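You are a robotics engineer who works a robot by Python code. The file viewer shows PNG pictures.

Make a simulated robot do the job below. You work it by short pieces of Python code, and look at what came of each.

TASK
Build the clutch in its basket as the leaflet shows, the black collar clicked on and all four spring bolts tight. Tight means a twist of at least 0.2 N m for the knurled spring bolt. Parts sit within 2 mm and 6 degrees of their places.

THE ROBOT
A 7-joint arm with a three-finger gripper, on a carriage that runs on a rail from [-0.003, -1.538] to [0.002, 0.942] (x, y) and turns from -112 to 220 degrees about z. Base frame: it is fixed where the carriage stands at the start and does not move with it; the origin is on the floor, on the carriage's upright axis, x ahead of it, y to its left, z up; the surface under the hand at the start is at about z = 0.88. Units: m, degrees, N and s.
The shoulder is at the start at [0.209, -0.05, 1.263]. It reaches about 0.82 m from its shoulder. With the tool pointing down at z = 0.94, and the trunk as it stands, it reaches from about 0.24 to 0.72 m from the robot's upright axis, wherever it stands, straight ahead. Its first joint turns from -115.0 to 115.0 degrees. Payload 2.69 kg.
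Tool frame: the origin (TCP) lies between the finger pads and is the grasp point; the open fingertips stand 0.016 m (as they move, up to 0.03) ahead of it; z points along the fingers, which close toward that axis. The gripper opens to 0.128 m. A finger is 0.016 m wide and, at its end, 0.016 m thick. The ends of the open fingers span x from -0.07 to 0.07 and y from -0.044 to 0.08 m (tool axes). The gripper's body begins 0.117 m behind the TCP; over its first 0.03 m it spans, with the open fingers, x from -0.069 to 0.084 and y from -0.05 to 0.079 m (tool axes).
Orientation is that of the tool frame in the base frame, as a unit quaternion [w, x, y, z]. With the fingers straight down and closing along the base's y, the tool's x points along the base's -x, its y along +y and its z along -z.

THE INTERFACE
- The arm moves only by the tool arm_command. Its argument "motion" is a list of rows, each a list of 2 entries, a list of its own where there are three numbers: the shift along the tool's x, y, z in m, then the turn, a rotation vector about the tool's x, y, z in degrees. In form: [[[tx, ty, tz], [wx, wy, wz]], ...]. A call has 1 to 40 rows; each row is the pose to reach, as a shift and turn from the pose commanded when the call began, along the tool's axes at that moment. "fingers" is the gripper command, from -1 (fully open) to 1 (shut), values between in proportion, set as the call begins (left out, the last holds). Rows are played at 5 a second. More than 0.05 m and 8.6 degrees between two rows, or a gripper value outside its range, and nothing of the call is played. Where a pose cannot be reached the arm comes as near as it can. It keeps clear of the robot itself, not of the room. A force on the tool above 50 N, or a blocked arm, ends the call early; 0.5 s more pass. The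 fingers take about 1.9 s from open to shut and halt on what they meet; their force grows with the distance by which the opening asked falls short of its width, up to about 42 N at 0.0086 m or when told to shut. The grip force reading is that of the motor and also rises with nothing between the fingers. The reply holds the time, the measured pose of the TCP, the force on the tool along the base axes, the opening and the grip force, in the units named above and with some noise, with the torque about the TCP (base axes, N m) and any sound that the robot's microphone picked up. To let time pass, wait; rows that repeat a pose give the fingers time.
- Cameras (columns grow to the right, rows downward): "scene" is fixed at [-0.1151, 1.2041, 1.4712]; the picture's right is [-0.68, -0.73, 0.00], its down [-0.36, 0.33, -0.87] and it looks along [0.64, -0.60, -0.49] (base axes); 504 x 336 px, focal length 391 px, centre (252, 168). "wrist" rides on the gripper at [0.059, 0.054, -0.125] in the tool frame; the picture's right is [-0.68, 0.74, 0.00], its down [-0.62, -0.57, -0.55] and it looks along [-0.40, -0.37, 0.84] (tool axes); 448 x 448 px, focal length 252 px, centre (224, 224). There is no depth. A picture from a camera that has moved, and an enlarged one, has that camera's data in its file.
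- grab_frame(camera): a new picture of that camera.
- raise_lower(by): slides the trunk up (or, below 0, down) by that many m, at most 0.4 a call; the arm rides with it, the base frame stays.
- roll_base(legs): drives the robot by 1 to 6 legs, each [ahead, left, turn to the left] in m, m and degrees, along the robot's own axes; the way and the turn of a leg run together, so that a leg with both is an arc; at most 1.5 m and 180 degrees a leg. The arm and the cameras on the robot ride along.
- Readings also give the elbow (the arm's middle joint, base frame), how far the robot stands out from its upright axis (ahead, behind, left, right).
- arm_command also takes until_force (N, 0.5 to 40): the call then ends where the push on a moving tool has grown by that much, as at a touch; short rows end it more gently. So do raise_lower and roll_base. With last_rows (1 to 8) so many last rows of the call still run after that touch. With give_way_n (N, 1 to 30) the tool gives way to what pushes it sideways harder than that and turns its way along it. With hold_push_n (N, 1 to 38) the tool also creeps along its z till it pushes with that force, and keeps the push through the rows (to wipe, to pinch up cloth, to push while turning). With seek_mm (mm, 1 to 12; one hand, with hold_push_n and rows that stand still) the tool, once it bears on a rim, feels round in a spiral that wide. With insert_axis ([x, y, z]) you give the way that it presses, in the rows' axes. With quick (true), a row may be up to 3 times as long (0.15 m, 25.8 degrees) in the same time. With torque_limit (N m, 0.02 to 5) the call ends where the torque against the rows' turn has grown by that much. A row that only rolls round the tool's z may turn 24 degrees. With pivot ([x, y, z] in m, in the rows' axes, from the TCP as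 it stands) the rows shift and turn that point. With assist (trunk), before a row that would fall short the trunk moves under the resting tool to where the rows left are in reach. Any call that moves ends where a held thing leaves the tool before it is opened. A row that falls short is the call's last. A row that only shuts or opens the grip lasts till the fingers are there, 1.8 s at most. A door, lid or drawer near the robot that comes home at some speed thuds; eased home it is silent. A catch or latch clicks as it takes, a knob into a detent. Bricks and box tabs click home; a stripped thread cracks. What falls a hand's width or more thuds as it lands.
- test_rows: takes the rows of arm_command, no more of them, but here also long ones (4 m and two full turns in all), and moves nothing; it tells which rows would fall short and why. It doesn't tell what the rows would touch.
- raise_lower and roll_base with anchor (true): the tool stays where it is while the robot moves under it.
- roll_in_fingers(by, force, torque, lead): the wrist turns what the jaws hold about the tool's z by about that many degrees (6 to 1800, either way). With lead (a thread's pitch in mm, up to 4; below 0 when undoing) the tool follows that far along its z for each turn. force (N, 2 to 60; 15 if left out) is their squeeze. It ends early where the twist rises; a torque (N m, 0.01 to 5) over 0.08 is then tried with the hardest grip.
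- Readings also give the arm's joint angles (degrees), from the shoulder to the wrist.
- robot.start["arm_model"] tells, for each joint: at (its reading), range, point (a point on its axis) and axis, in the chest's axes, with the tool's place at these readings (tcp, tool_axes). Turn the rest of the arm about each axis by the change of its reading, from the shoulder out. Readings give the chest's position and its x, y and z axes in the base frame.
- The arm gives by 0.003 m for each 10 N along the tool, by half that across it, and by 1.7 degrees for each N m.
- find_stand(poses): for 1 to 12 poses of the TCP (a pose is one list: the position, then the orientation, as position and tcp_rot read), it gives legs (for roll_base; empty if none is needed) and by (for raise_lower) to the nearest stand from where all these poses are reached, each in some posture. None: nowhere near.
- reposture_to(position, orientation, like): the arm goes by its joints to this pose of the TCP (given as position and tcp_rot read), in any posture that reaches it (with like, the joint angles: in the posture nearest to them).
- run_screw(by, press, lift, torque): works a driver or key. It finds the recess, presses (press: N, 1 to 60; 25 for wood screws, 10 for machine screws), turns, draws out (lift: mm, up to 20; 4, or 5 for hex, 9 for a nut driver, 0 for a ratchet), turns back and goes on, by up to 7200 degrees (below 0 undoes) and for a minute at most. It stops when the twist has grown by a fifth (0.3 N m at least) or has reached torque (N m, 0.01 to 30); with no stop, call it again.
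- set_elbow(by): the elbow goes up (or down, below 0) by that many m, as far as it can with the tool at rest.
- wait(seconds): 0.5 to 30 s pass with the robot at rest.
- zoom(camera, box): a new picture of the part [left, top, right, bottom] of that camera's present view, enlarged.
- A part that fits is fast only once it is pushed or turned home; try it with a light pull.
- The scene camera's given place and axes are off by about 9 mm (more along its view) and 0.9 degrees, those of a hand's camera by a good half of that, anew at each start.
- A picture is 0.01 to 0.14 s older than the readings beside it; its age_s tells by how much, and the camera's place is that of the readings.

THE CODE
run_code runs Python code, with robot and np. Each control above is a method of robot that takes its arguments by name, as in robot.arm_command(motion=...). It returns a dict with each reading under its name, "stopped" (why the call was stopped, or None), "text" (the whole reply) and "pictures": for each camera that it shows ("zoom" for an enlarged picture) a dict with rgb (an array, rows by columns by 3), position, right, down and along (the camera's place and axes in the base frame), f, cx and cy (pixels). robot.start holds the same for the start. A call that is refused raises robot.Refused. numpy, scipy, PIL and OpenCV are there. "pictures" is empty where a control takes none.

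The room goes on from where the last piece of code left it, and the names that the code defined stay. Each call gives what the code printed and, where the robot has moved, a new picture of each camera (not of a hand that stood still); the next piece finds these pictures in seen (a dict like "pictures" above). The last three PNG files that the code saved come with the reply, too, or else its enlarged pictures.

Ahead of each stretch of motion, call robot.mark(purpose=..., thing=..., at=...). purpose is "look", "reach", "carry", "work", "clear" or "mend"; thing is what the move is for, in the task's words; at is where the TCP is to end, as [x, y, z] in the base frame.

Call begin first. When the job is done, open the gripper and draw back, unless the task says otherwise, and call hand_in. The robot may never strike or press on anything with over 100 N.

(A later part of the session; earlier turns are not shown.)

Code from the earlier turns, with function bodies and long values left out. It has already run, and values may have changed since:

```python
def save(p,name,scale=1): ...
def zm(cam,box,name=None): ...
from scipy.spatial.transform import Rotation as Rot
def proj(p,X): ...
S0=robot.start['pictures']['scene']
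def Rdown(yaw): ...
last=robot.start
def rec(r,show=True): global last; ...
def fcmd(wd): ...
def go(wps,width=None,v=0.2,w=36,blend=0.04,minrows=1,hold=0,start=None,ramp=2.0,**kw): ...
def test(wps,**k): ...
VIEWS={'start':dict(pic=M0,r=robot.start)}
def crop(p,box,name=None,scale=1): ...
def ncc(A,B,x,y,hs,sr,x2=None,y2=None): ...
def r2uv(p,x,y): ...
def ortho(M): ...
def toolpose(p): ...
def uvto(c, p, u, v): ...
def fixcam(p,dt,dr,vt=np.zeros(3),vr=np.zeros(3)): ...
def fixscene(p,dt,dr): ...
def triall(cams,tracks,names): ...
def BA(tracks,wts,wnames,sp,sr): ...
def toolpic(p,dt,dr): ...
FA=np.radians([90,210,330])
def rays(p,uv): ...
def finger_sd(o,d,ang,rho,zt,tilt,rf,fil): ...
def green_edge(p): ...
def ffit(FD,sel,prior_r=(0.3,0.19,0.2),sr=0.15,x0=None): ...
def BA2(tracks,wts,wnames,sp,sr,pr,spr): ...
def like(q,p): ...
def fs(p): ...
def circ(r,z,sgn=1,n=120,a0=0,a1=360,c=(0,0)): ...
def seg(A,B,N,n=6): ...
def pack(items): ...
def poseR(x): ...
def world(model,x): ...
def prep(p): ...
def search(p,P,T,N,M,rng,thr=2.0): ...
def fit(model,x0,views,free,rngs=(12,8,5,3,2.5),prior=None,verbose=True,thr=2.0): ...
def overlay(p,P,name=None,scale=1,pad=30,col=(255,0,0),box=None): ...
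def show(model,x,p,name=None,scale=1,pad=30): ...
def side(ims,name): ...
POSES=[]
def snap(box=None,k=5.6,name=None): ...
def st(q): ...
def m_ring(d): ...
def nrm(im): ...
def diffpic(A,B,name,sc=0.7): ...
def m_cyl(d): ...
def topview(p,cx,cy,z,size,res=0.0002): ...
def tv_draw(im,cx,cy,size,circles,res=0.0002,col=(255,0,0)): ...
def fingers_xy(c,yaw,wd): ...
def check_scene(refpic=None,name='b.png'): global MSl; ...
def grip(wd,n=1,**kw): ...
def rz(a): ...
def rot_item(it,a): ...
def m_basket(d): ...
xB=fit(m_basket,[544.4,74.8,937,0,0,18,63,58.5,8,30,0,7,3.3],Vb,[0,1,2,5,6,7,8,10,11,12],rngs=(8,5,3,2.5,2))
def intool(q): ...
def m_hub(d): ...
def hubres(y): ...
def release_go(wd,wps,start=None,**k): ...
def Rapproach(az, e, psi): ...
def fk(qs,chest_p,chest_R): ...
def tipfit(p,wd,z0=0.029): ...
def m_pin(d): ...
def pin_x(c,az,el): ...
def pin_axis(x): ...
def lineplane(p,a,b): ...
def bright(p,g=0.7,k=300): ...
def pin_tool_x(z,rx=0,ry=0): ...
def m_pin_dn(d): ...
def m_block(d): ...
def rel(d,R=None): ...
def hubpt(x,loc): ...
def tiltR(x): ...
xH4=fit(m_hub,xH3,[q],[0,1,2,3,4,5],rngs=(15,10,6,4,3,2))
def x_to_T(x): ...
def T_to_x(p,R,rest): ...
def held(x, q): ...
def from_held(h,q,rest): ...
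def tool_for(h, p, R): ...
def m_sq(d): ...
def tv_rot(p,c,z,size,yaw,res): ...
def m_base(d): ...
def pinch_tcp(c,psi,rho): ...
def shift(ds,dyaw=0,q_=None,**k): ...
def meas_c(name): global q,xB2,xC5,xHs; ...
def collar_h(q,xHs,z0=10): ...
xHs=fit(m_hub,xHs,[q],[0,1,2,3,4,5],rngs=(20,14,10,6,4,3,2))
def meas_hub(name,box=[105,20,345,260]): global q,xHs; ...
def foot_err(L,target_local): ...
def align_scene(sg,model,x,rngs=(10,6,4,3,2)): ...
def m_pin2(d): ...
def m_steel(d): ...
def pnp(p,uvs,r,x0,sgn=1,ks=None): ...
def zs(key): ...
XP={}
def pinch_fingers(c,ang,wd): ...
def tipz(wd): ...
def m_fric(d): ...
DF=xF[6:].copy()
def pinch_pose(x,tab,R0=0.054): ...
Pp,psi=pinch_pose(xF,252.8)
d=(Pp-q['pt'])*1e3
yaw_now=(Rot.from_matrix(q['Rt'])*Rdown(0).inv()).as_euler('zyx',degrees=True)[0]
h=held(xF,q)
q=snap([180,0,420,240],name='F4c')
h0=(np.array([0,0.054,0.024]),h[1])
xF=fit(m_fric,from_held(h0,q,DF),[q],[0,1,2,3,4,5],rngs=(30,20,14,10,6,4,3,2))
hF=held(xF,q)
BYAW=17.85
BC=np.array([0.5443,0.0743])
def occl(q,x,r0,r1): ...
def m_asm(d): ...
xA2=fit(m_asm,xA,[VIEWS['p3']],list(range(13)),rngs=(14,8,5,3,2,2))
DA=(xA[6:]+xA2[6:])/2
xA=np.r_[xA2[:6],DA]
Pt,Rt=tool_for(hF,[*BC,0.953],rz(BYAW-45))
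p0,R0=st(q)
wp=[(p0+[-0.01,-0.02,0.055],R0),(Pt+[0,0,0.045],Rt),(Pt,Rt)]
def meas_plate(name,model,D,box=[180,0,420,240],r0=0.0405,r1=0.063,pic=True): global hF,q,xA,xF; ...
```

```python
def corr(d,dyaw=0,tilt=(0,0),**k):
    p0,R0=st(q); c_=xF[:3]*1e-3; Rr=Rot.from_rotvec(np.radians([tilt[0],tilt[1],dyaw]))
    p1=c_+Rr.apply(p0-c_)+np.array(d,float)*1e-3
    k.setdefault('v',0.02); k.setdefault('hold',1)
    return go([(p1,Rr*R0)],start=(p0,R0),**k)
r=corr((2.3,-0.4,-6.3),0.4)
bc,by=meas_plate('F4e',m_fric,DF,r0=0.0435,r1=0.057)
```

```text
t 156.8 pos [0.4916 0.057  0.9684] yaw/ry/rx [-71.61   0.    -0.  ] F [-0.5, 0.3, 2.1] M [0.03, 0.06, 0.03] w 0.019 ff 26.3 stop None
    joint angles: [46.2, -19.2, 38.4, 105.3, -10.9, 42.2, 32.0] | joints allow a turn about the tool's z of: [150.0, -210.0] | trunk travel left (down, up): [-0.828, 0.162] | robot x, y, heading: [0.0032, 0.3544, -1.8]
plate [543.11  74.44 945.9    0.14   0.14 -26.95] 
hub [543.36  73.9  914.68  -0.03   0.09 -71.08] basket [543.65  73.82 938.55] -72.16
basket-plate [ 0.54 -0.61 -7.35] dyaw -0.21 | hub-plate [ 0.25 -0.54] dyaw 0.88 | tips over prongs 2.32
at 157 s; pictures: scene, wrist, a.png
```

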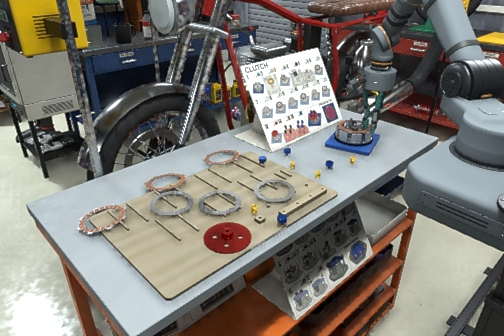

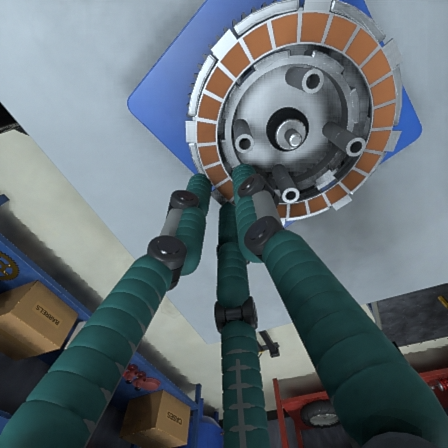

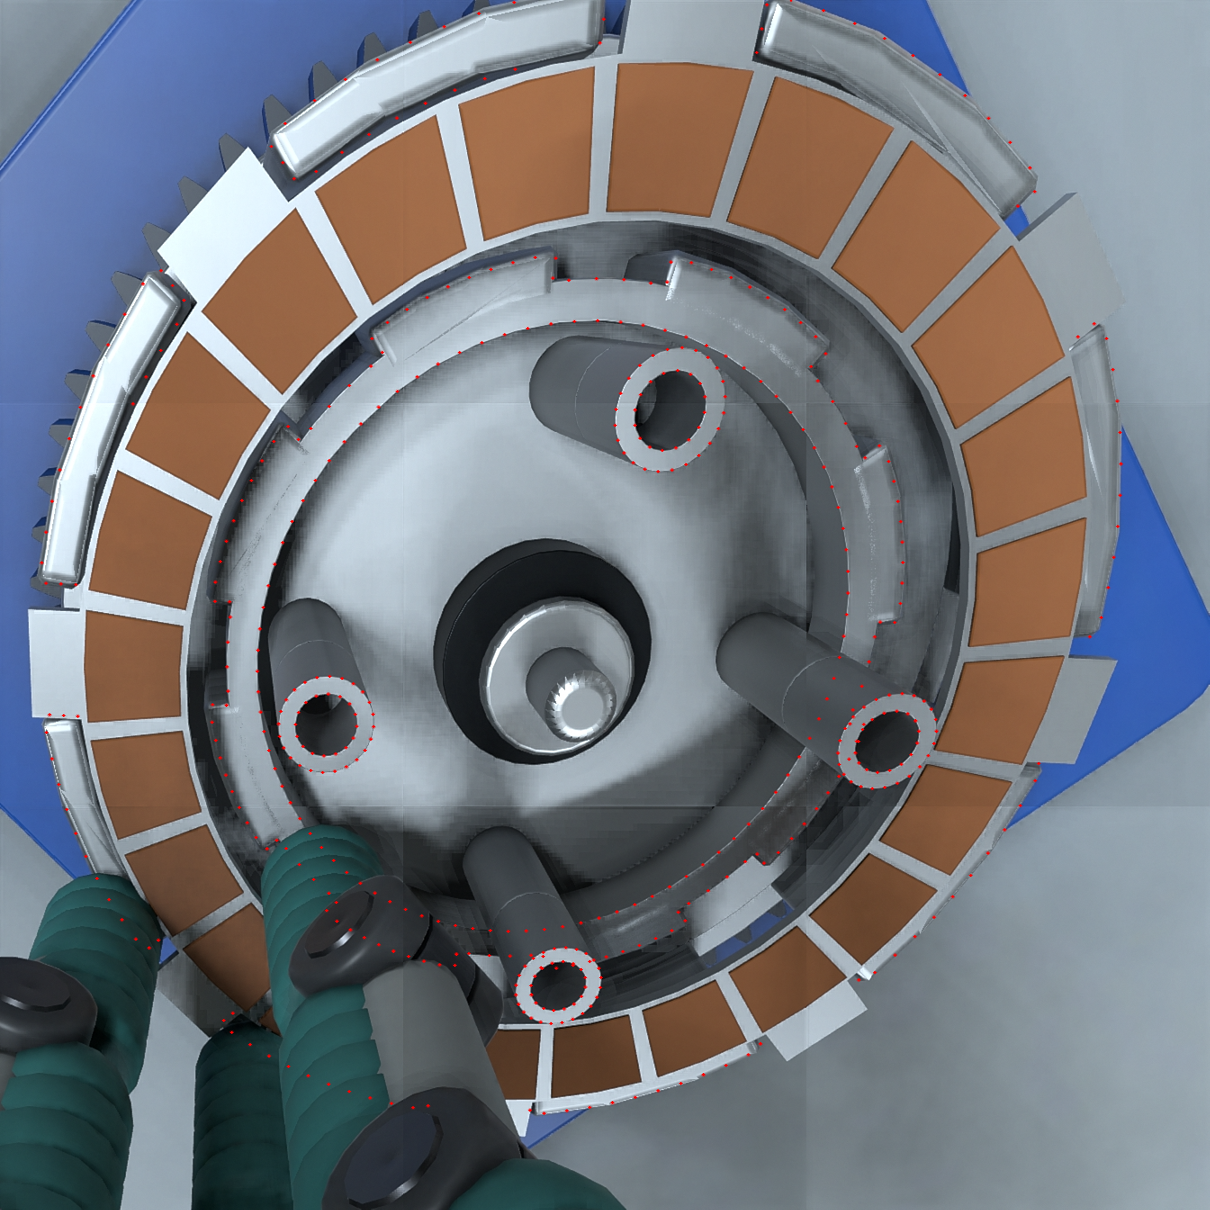

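```python
r=corr((0.35,-0.45,-1.2),0)
bc,by=meas_plate('F4f',m_fric,DF,r0=0.0435,r1=0.057,pic=False)
u,v=proj(fs(S0),[*BC,0.935])[0]; SBOX=[round(u)-30,round(v)-20,round(u)+30,round(v)+20]
sg=fs(zm('scene',SBOX)); save(sg,'a.png',2)
```

```text
t 157.5 pos [0.4919 0.0568 0.9684] yaw/ry/rx [-71.77   0.    -0.  ] F [-2.4, 2.5, 8.5] M [0.05, 0.12, -0.02] w 0.019 ff 26.7 stop None
    joint angles: [46.1, -19.1, 38.7, 104.8, -11.0, 42.6, 32.0] | joints allow a turn about the tool's z of: [150.0, -210.0] | trunk travel left (down, up): [-0.828, 0.162] | robot x, y, heading: [0.0032, 0.3544, -1.8]
plate [543.18  74.38 945.32   0.16   0.21 -27.05] 
hub [543.2   74.14 914.18   0.01   0.04 -71.09] basket [543.47  74.05 938.05] -72.17
basket-plate [ 0.29 -0.33 -7.27] dyaw -0.12 | hub-plate [ 0.02 -0.24] dyaw 0.97 | tips over prongs 2.26
at 158 s; pictures: scene, wrist, a.png
```

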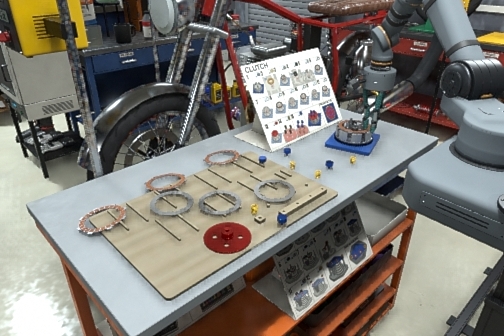

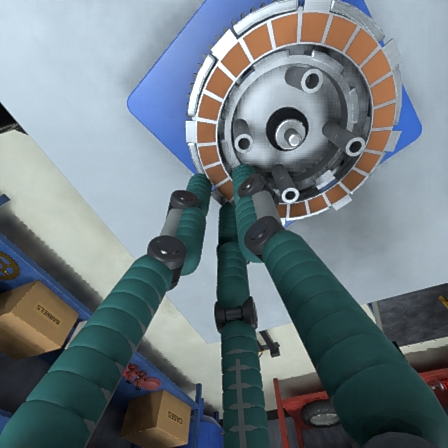

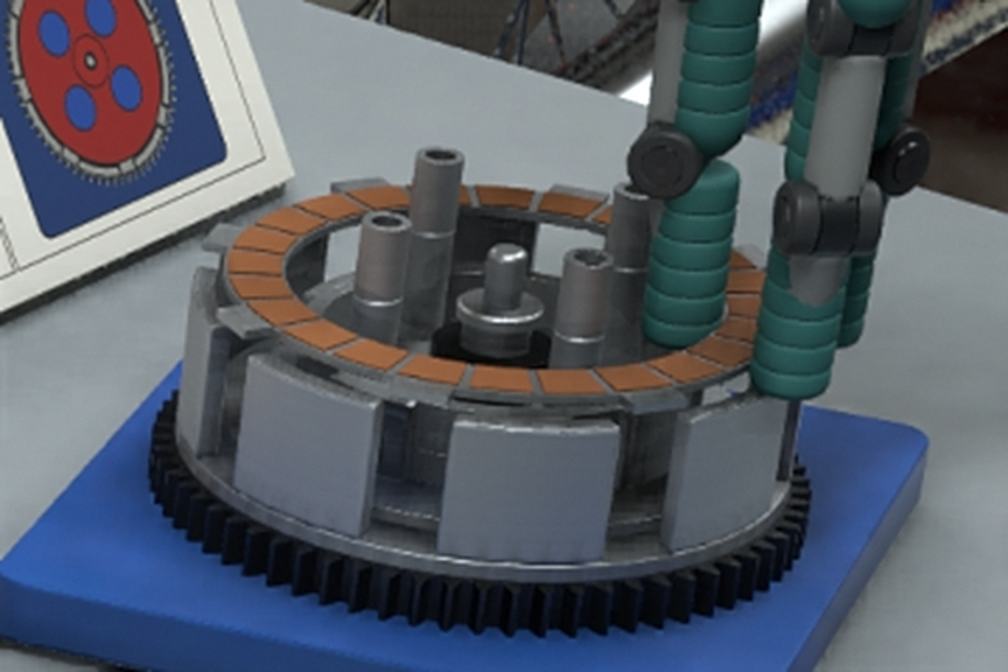

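```python
robot.mark(purpose='clear',thing='friction plate 1',at=(q['pt']+[0,0,0.04]).tolist())
p0,R0=st(q)
r=release_go(0.026,[(p0+[0,0,0.04],R0)],start=(p0,R0),v=0.1,hold=0)
def check_plate(name,model,D,z_exp,yaw,box=[160,0,400,240]):
    global q,xA
    q=snap(box,name=name)
    xA=fit(m_asm,np.r_[BC*1e3,914.6,0,0,-71.1,DA],[q],[0,1,2,3,4,5],rngs=(25,18,12,8,5,3,2),verbose=False)
    xs=fit(model,np.r_[xA[:2],xA[2]+z_exp,0,0,yaw,D],[q],[0,1,2,3,4,5],rngs=(12,8,5,3,2))
    print('hub',xA[:6].round(2),'plate-hub',(xs[:3]-xA[:3]).round(2),'tilt',(xs[3:5]-xA[3:5]).round(2),'yaw',round(xs[5],2))
    sg=fs(zm('scene',SBOX)); save(sg,'b.png',2); show(model,xs,q,'a.png',scale=0.9,pad=100); return xs
xs=check_plate('F4g',m_fric,DF,3,17.85)
```

```text
t 159.5 pos [0.494  0.0579 1.0075] yaw/ry/rx [-71.61  -0.16   0.03] F [-0.1, -0.3, 0.6] M [-0.01, 0.01, 0.02] w 0.0263 ff 0.0 stop None
    joint angles: [45.7, -18.6, 33.2, 103.5, -13.1, 50.2, 29.7] | joints allow a turn about the tool's z of: [150.0, -200.0] | trunk travel left (down, up): [-0.829, 0.161] | robot x, y, heading: [0.0032, 0.3544, -1.8]
fit [543.92  74.41 919.74   0.12   0.12  18.35  56.64  44.19   2.21  62.11   5.95  55.97  44.86   6.45] 
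 +- [0.01 0.01 0.05 0.07 0.07 0.02 0.   0.   0.   0.   0.   0.   0.   0.  ] n [400] inl 370 med 0.28
hub [543.68  74.55 914.73   0.03   0.07 -71.07] plate-hub [ 0.24 -0.14  5.02] tilt [0.09 0.05] yaw 18.35
at 160 s; pictures: scene, wrist, b.png, a.png
```

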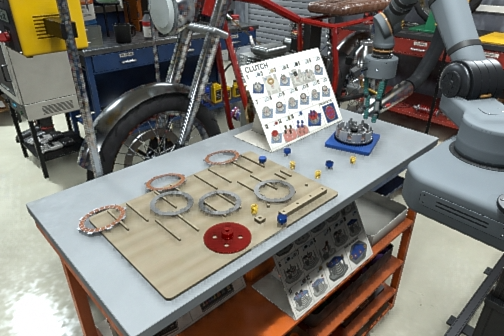

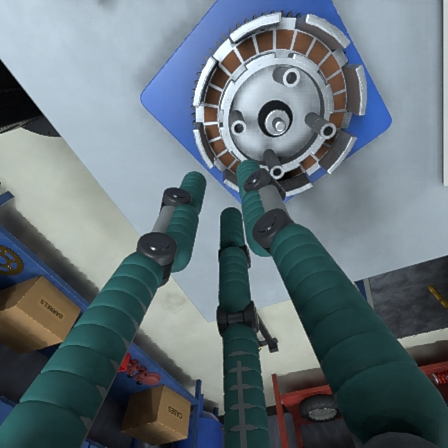

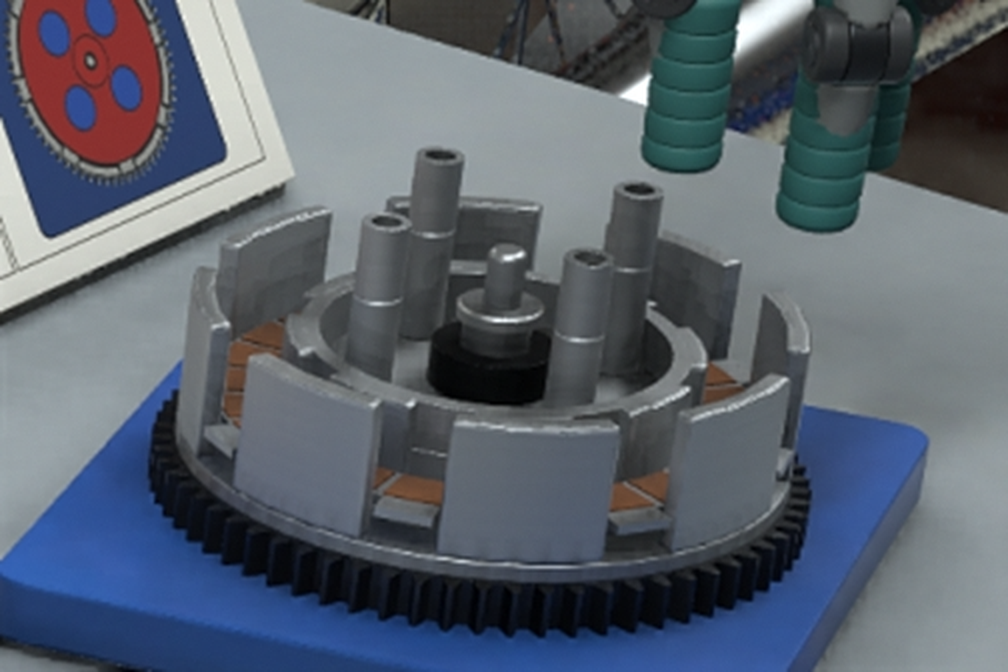

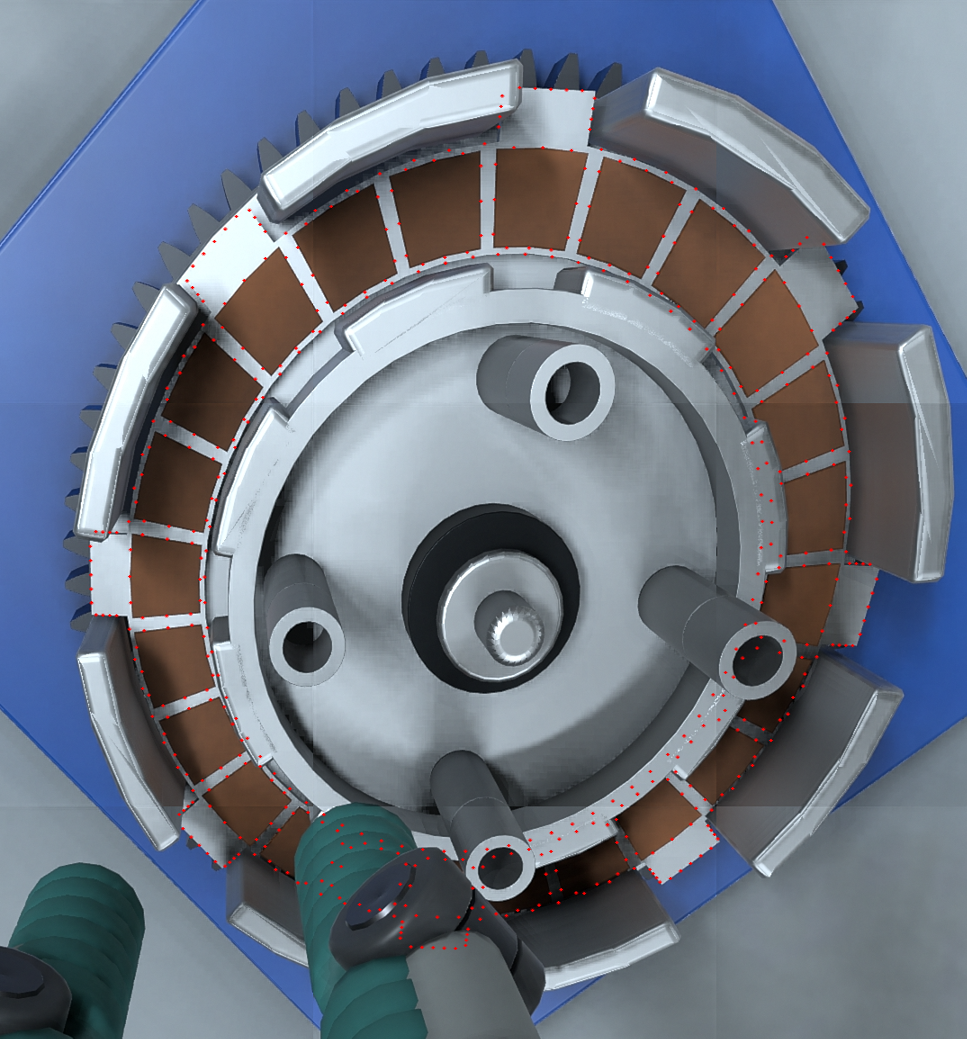

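```python
SCL=0.990
DH=xH4[6:]*SCL; DA=np.r_[DA[:3]*SCL,DA[3],DA[4:]*SCL]; HZ=916.7
_asm_cache={}
def m_asm(d):
    P,T,N,M=m_hub(DH); k=P[:,2]>0.012
    B=m_basket(np.r_[d[4:7],30,0.5,7,3.66]); R=rz(d[3]); kb=np.hypot(B[0][:,0],B[0][:,1])>0.02
    return [np.vstack([P[k],B[0][kb]@R.T+np.array(d[:3])*1e-3]),np.vstack([T[k],B[1][kb]@R.T]),np.vstack([N[k],B[2][kb]@R.T]),np.r_[M[k],B[3][kb]]]
print(fit(m_asm,np.r_[BC*1e3,HZ,0,0,-71.1,DA],[q],[0,1,2,3,4,5],rngs=(18,12,8,5,3,2),verbose=False)[:6])
Pp,psi=pinch_pose(XP['S3'],228,0.0525); Rp=Rdown(psi); print(Pp,psi)
p0,R0=st(q)
robot.mark(purpose='reach',thing='steel plate 1',at=(Pp+[0,0,0.025]).tolist())
wp=[(p0+[0,0.03,0.012],R0),(Pp+[0,-0.02,0.095],Rp),(Pp+[0,0,0.05],Rp)]
print(test(wp+[(Pp+[0,0,0.02],Rp)],blend=0.025))
r=go(wp,start=(p0,R0),blend=0.025,width=0.033,hold=1)
q=snap([160,0,400,240],name='S3a'); print(q['pt'],POSES[-1])
xF=fit(m_steel,XP['S3'],[q],[0,1,2,3,4,5],rngs=(20,14,10,6,4,3,2))
xF=fit(m_steel,np.r_[xF[:2],900.0,xF[3:]],[q],[0,1,3,4,5,6,7,8,9,10],rngs=(5,3,2,2),prior={8:(2.2,0.2)})
show(m_steel,xF,q,'a.png',scale=1,pad=120);
```

```text
[543.4888  75.0673 916.9317   0.0307   0.0701 -71.067 ]
[0.4606 0.4919 0.9008] 318.0940099522763
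every row is in reach
t 162.8 pos [0.4605 0.4921 0.9501] yaw/ry/rx [-42.31  -0.04   0.11] F [-0.6, -0.3, -0.2] M [-0.05, -0.01, 0.0] w 0.0327 ff 0.0 stop None
    joint angles: [8.5, -44.5, 32.3, 127.4, -6.0, 23.5, 70.7] | joints allow a turn about the tool's z of: [110.0, -240.0] | trunk travel left (down, up): [-0.829, 0.161] | robot x, y, heading: [0.0032, 0.3544, -1.8]
[0.4605 0.4925 0.95  ] (array([-0.    , -0.0009,  0.0001]), array([ 0.1413, -0.0134, -0.0088]))
fit [496.34 530.69 899.42  -0.63   0.09   3.07  56.    44.     2.2   40.7    4.45] 
 +- [0.02 0.02 0.06 0.09 0.09 0.04 0.   0.   0.   0.   0.  ] n [216] inl 167 med 0.4
fit [496.26 530.81 900.    -0.71   0.2    3.08  55.84  43.64   2.    40.33   4.47] 
 +- [0.02 0.02 0.   0.08 0.08 0.04 0.02 0.03 0.09 0.03 0.03] n [235] inl 215 med 0.19
at 163 s; pictures: scene, wrist, a.png
```

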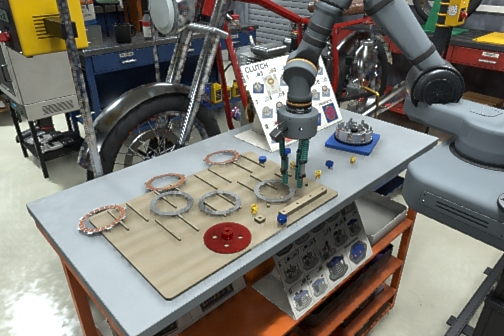

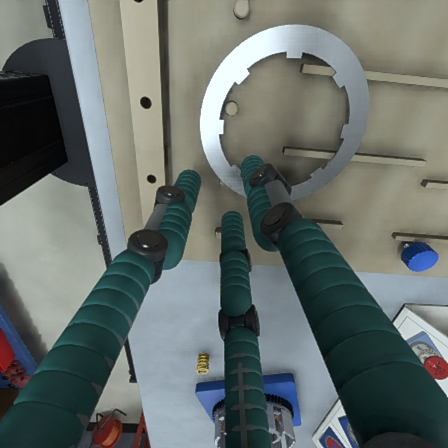

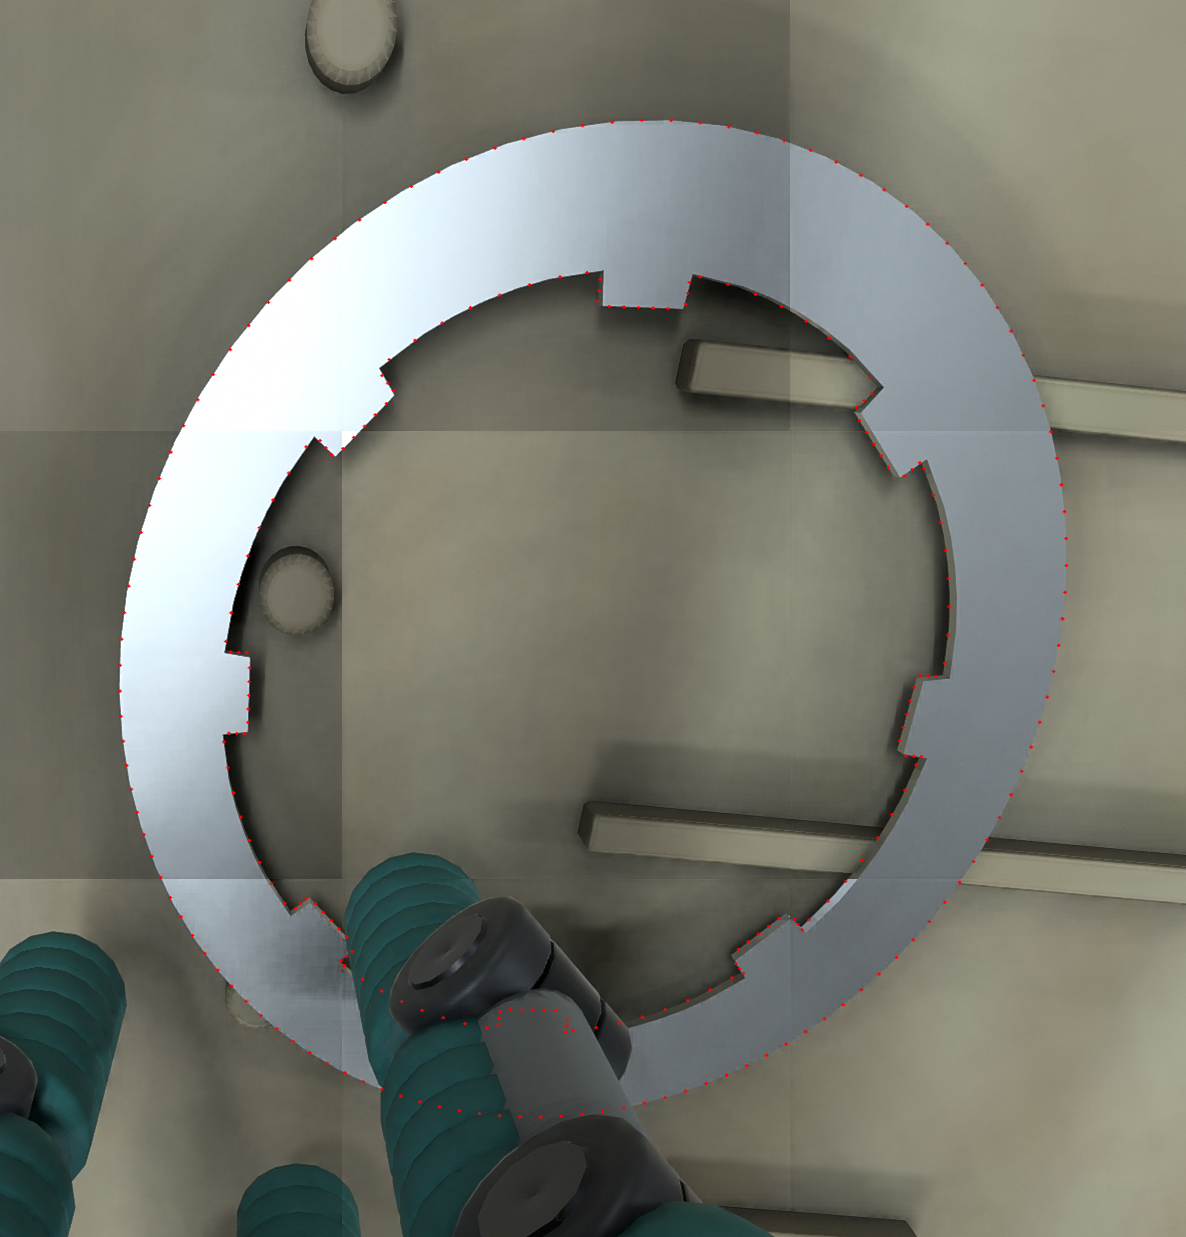

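```python
DS=np.array([55.95,43.72,2.1,40.4,4.48])
xF=fit(m_steel,np.r_[xF[:6],DS],[q],[0,1,2,3,4,5],rngs=(3,2))
qq=crop(q,[0,0,10,10]); 
def yaw_of(q): return (Rot.from_matrix(q['Rt'])*Rdown(0).inv()).as_euler('zyx',degrees=True)[0]
a=np.radians(226.5); Pp=xF[:3]*1e-3+poseR(xF)@rz(-xF[5])@np.array([0.0525*np.cos(a),0.0525*np.sin(a),0]); psi=226.5+90
d=(Pp-q['pt'])*1e3; print(d)
r=shift([(d[0]*0.7,d[1]*0.7,-8),(d[0]*0.7,d[1]*0.7,d[2]+24.6)],dyaw=(psi-yaw_of(q)+180)%360-180,v=0.025,blend=0.004,hold=1,until_force=4)
q=snap([160,0,400,240],name='S3b'); print(q['pt'],POSES[-1])
xF=fit(m_steel,xF,[q],[0,1,2,3,4,5],rngs=(20,14,10,6,4,3,2)); h=held(xF,q); print('centre in tool',h[0]*1e3,'rim top in tool',q['Rt'].T@(xF[:3]*1e-3+poseR(xF)@rz(-xF[5])@np.array([0.0525*np.cos(a),0.0525*np.sin(a),0])-q['pt'])*1e3)
crop(q,[0,700,700,1344],'a.png',1.4);
```

```text
fit [496.34 530.74 899.68  -0.73   0.2    3.07  55.95  43.72   2.1   40.4    4.48] 
 +- [0.02 0.02 0.05 0.08 0.08 0.04 0.   0.   0.   0.   0.  ] n [235] inl 216 med 0.26
[ -0.3054   0.1269 -49.7331]
t 164.5 pos [0.4602 0.4917 0.9252] yaw/ry/rx [-42.92  -0.15   0.06] F [0.9, 0.9, 0.0] M [-0.02, 0.01, 0.01] w 0.0327 ff 0.0 stop None
    joint angles: [8.8, -44.8, 37.3, 127.4, -4.3, 17.6, 72.9] | joints allow a turn about the tool's z of: [100.0, -240.0] | trunk travel left (down, up): [-0.829, 0.161] | robot x, y, heading: [0.0032, 0.3544, -1.8]
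[0.4602 0.4917 0.925 ] (array([-0.    ,  0.0001,  0.0003]), array([ 0.0358, -0.146 ,  0.1279]))
fit [495.66 529.96 900.69  -0.74   0.11   3.15  55.95  43.72   2.1   40.4    4.48] 
 +- [0.02 0.02 0.04 0.06 0.06 0.03 0.   0.   0.   0.   0.  ] n [240] inl 220 med 0.27
centre in tool [ 0.1978 52.1571 24.4093] rim top in tool [ 0.6589 -0.3371 23.7851]
at 165 s; pictures: scene, wrist, a.png
```

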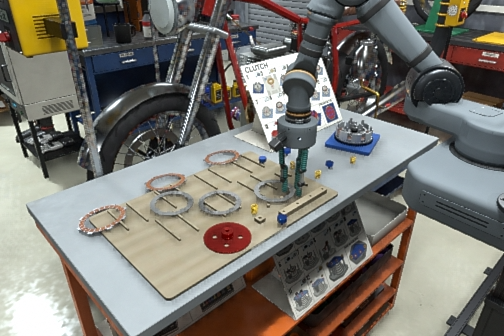

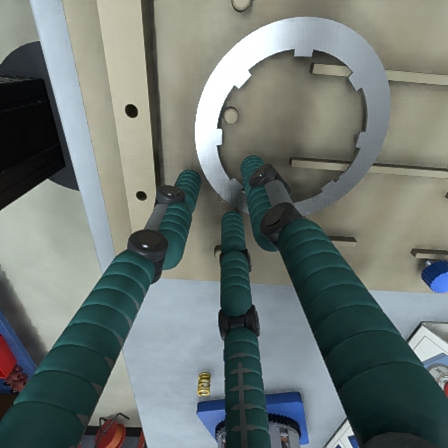

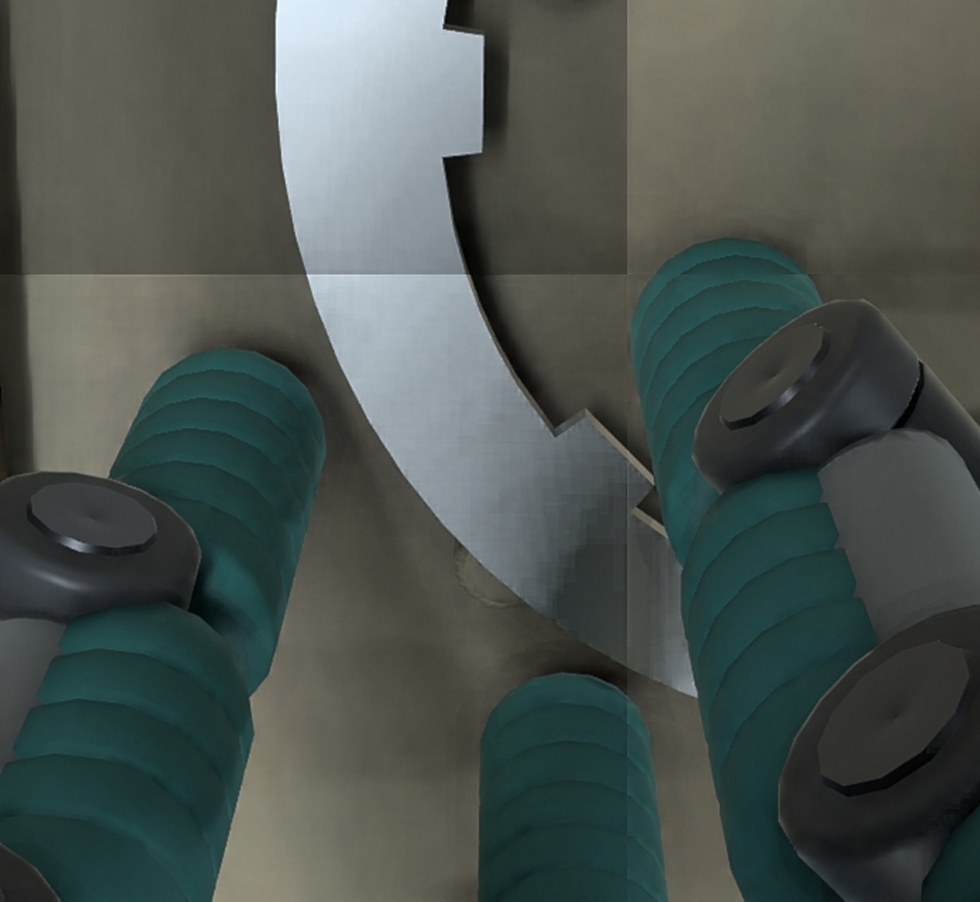

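```python
r=grip(0.015)
q=snap([160,0,400,240],name='S3c')
xF=fit(m_steel,xF,[q],[0,1,2,3,4,5],rngs=(20,14,10,6,4,3,2)); hF=held(xF,q); print('centre in tool',hF[0]*1e3,'normal',hF[1][:,2])
def place_pose(hF,yaw_ref,z,psi_want=-72):
    best=None
    for k_ in range(8):
        Pt,Rt=tool_for(hF,[*BC,z],rz(yaw_ref+45*k_)); y_=(Rt*Rdown(0).inv()).as_euler('zyx',degrees=True)[0]
        e=abs((y_-psi_want+180)%360-180)
        if best is None or e<best[0]: best=(e,Pt,Rt)
    return best[1],best[2]
Pt,Rt=place_pose(hF,18.9,0.953); print(Pt,(Rt*Rdown(0).inv()).as_euler('zyx',degrees=True))
robot.mark(purpose='carry',thing='steel plate 1',at=(Pt-[0,0,0.008]).tolist())
p0,R0=st(q)
wp=[(p0+[0,0,0.07],R0),(Pt+[0,0,0.045],Rt),(Pt,Rt)]
print(test(wp+[(Pt-[0,0,0.01],Rt)],blend=0.02))
r=go(wp,start=(p0,R0),blend=0.02,hold=1)
def meas_plate(name,model,D,box=[180,0,420,240],r0=0.0400,r1=0.057,pic=True):
    global q,xA,xF,hF
    q=snap(box,name=name)
    xF=fit(model,from_held(hF,q,D),[q],[0,1,2,3,4,5],rngs=(14,8,5,3,2),verbose=False); hF=held(xF,q)
    q['vis']=occl(q,xF,r0,r1)
    xA=fit(m_asm,np.r_[BC*1e3,HZ,0,0,-71.1,DA],[q],[0,1,2,3,4,5],rngs=(25,18,12,8,5,3,2),verbose=False)
    P,T,N,M=world(m_asm,xA); k=q['vis'](P,None); del q['vis']
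    bc=xA[:3]+poseR(xA)@DA[:3]; by=xA[5]+DA[3]
    tips=min((q['pt']+q['Rt']@np.array([(last['width']/2+0.008)*np.cos(a),(last['width']/2+0.008)*np.sin(a),tipz(last['width'])]))[2] for a in FA)*1e3
    print('plate',xF[:6].round(2),'\nhub',xA[:6].round(2),'basket',bc.round(2),round(by,2))
    print('basket-plate',(bc-xF[:3]).round(2),'dyaw',round((by-xF[5]+22.5)%45-22.5,2),'| hub-plate',(xA[:2]-xF[:2]).round(2),'dyaw',round((xA[5]-xF[5]+22.5)%45-22.5,2),'| tips over prongs',round(tips-bc[2],2))
    if pic: overlay(q,np.vstack([P[k],world(model,xF)[0][::2]]),'a.png',scale=0.9,box=[0,0,q['rgb'].shape[1],q['rgb'].shape[0]])
    return bc,by
bc,by=meas_plate('S3d',m_steel,DS)
```

```text
t 165.7 pos [0.4602 0.4918 0.9251] yaw/ry/rx [-43.18   0.    -0.  ] F [-0.3, 0.0, -0.3] M [0.04, -0.01, 0.02] w 0.0226 ff 30.8 stop None
    mean force: [-0.1, 0.17, 0.23] | joint angles: [8.8, -44.8, 37.4, 127.4, -4.3, 17.6, 72.9] | joints allow a turn about the tool's z of: [100.0, -240.0] | trunk travel left (down, up): [-0.829, 0.161] | robot x, y, heading: [0.0032, 0.3544, -1.8]
fit [495.34 530.05 900.76  -0.81   0.14   3.1   55.95  43.72   2.1   40.4    4.48] 
 +- [0.02 0.02 0.05 0.06 0.07 0.04 0.   0.   0.   0.   0.  ] n [229] inl 209 med 0.33
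centre in tool [ 0.5361 51.948  24.2338] normal [ 0.0082  0.0126 -0.9999]
[0.4947 0.0577 0.9766] [-72.301   -0.5436   0.6648]
every row is in reach
t 169.2 pos [0.495  0.0567 0.9743] yaw/ry/rx [-72.43  -0.73   0.6 ] F [0.3, 0.5, -0.2] M [-0.05, 0.04, 0.0] w 0.0226 ff 30.9 stop None
    joint angles: [44.3, -16.1, 37.6, 105.3, -9.7, 42.9, 30.3] | joints allow a turn about the tool's z of: [150.0, -210.0] | trunk travel left (down, up): [-0.829, 0.161] | robot x, y, heading: [0.0032, 0.3544, -1.8]
plate [544.74  73.39 950.34  -0.13   0.02 -26.19] 
hub [544.1   74.76 916.08   0.05   0.02 -71.19] basket [544.36  74.66 939.72] -72.28
basket-plate [ -0.38   1.27 -10.62] dyaw -1.09 | hub-plate [-0.64  1.37] dyaw -0.0 | tips over prongs 5.45
at 169 s; pictures: scene, wrist, a.png
```

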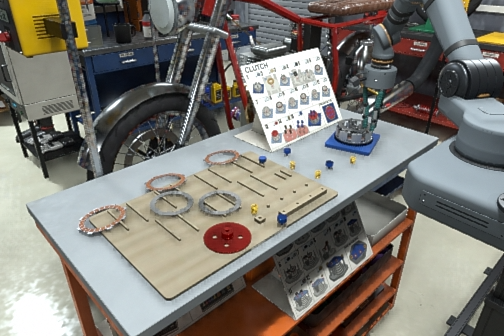

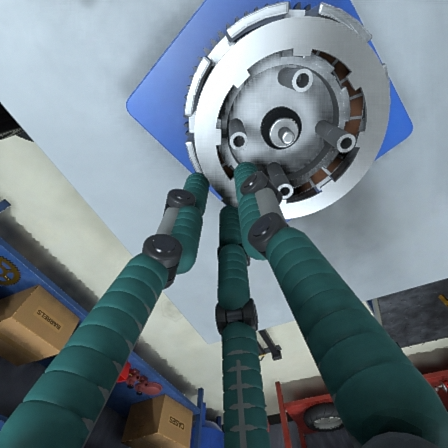

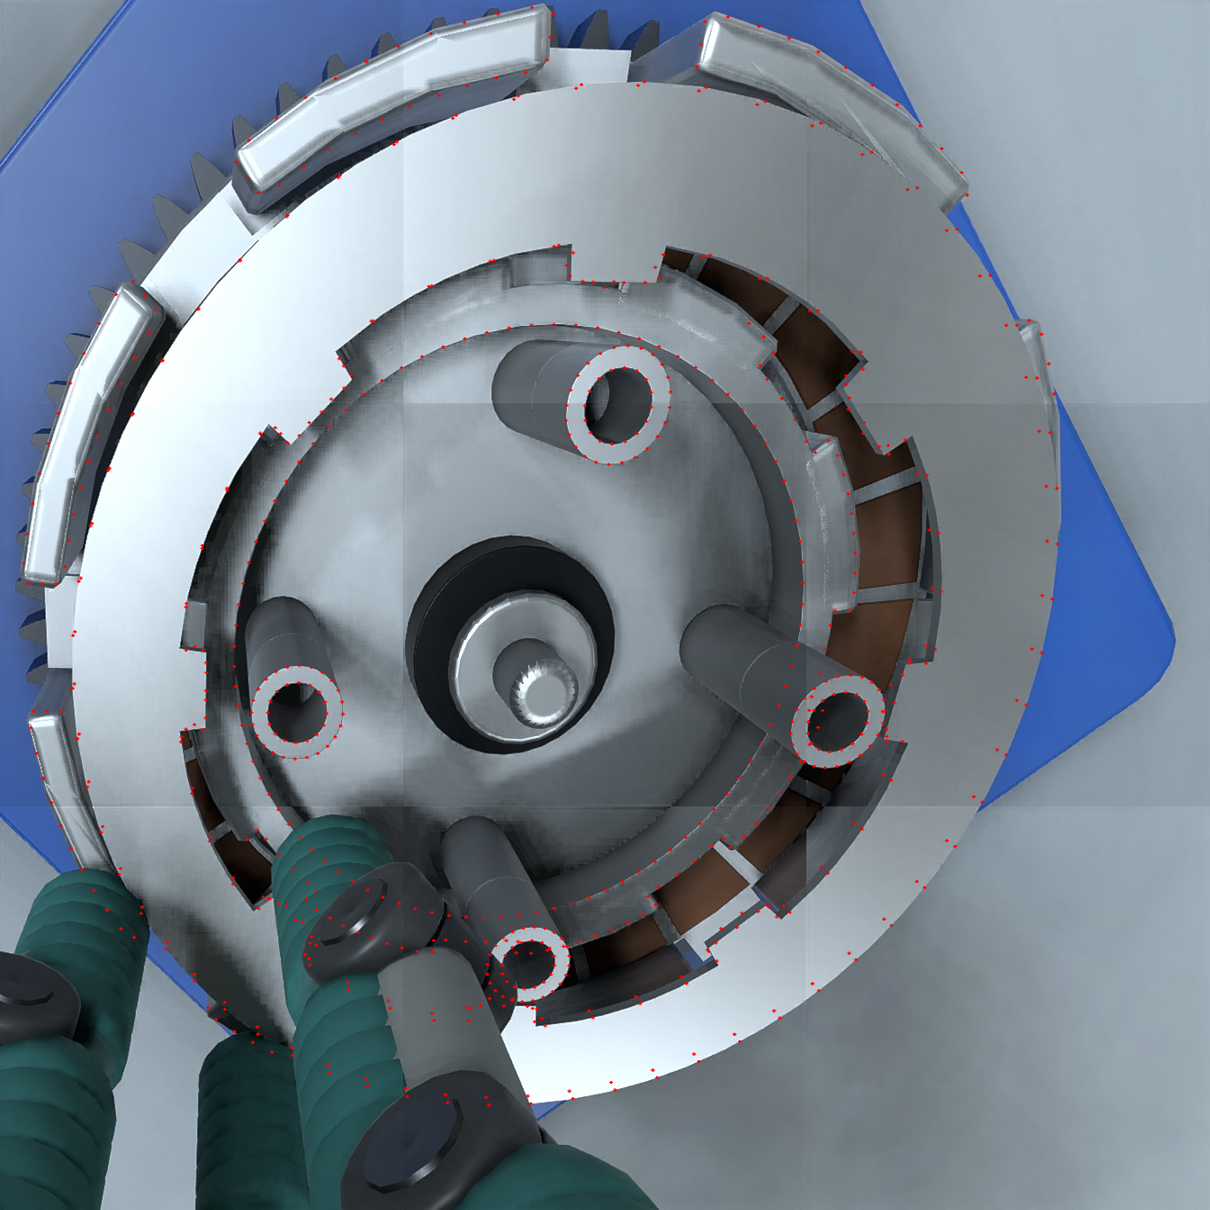

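```python
import inspect
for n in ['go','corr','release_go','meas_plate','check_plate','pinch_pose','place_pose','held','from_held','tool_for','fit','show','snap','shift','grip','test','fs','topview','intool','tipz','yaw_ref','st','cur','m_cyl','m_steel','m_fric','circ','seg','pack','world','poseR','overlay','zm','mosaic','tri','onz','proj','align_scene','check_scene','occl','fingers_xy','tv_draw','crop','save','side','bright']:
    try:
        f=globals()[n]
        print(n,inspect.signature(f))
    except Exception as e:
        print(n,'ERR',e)
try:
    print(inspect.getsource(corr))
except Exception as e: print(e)
print(st(q), DS, DF, xF)
```

```text
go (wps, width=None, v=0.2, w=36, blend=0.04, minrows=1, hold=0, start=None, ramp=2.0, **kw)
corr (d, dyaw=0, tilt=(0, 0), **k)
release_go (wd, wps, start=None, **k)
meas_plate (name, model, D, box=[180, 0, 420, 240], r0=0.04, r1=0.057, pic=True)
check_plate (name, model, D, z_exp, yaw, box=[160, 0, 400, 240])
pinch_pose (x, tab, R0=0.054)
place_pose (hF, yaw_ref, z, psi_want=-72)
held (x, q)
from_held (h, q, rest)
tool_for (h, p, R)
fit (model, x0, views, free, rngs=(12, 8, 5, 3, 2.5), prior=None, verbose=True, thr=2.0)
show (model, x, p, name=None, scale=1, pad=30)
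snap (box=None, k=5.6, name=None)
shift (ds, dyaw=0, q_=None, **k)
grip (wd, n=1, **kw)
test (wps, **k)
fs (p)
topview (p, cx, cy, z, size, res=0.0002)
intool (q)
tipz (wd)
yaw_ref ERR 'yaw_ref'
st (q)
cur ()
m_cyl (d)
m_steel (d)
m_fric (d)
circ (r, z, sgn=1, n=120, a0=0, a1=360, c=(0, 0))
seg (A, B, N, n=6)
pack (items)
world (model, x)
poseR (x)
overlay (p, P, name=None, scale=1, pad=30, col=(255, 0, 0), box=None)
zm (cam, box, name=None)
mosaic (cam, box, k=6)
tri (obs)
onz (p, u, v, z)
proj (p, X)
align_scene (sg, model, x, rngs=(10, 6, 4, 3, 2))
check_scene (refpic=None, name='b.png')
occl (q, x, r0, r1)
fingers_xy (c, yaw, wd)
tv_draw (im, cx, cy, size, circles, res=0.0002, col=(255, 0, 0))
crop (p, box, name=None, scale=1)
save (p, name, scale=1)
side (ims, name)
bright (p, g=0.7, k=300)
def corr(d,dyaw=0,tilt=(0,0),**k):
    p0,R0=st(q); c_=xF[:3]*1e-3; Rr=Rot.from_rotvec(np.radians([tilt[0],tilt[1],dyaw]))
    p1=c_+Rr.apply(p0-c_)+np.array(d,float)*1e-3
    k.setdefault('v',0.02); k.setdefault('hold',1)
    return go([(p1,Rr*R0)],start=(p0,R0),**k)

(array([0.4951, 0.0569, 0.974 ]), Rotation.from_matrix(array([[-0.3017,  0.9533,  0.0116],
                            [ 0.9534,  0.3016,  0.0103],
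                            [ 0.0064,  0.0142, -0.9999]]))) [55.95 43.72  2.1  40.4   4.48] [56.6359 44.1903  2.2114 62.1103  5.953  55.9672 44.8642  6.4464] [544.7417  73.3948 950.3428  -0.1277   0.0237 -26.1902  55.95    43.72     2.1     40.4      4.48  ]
at 169 s; pictures: none, as the robot has not moved
```

```python
robot.mark(purpose='carry',thing='steel plate 1',at=[0.4945,0.058,0.9695])
corr((-0.55,1.1,-4.3),0)
meas_plate('S3e',m_steel,DS)
```

```text
t 170.0 pos [0.4953 0.0573 0.9721] yaw/ry/rx [-72.43  -0.57   0.58] F [0.0, 0.1, -0.3] M [-0.02, 0.04, -0.02] w 0.0226 ff 31.0 stop None
    joint angles: [44.4, -16.1, 37.8, 105.6, -9.6, 42.3, 30.4] | joints allow a turn about the tool's z of: [150.0, -210.0] | trunk travel left (down, up): [-0.829, 0.161] | robot x, y, heading: [0.0032, 0.3544, -1.8]
plate [544.67  73.95 949.24  -0.12   0.13 -26.2 ] 
hub [544.88  74.75 917.22   0.04   0.02 -71.17] basket [545.13  74.64 940.86] -72.26
basket-plate [ 0.46  0.69 -8.38] dyaw -1.06 | hub-plate [0.21 0.79] dyaw 0.02 | tips over prongs 3.27
at 170 s; pictures: scene, wrist, a.png
```

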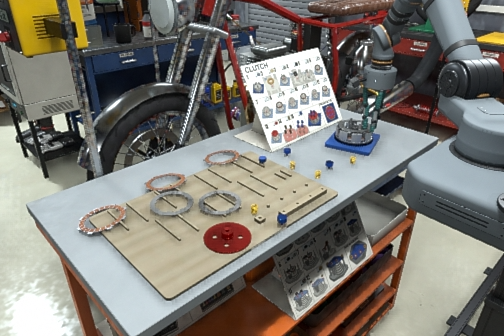

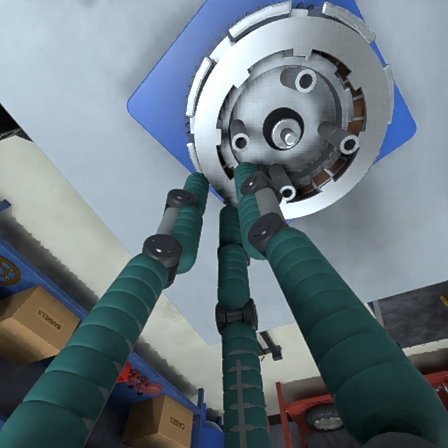

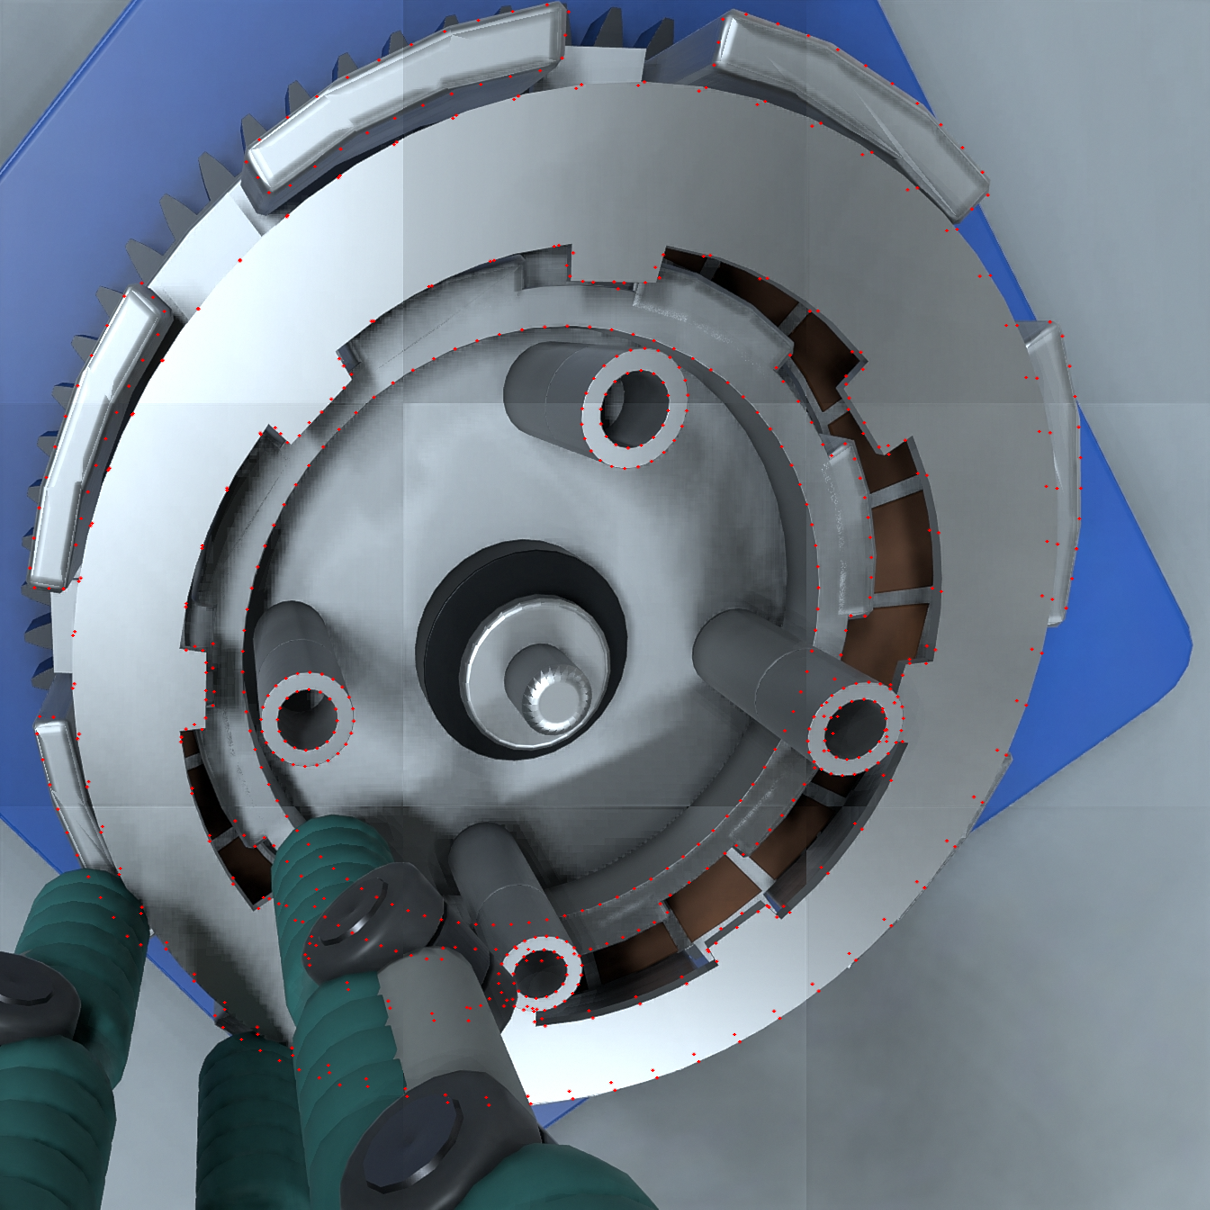

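```python
corr((0.2,0.7,-2.2),0)
meas_plate('S3f',m_steel,DS,pic=False)
```

```text
t 171.0 pos [0.494  0.0572 0.9694] yaw/ry/rx [-72.43  -0.57   0.58] F [0.2, -0.4, -0.3] M [0.0, 0.05, 0.0] w 0.0226 ff 31.1 stop None
    joint angles: [44.3, -16.2, 38.1, 105.9, -9.4, 41.6, 30.6] | joints allow a turn about the tool's z of: [150.0, -210.0] | trunk travel left (down, up): [-0.829, 0.161] | robot x, y, heading: [0.0032, 0.3544, -1.8]
plate [543.3   74.64 945.97  -0.13   0.12 -26.  ] 
hub [543.85  74.83 916.69  -0.01   0.04 -71.09] basket [544.12  74.75 940.32] -72.18
basket-plate [ 0.82  0.11 -5.65] dyaw -1.18 | hub-plate [0.56 0.19] dyaw -0.09 | tips over prongs 0.6
at 171 s; pictures: scene, wrist, 808_zoom.png, 809_zoom.png, 810_zoom.png
```

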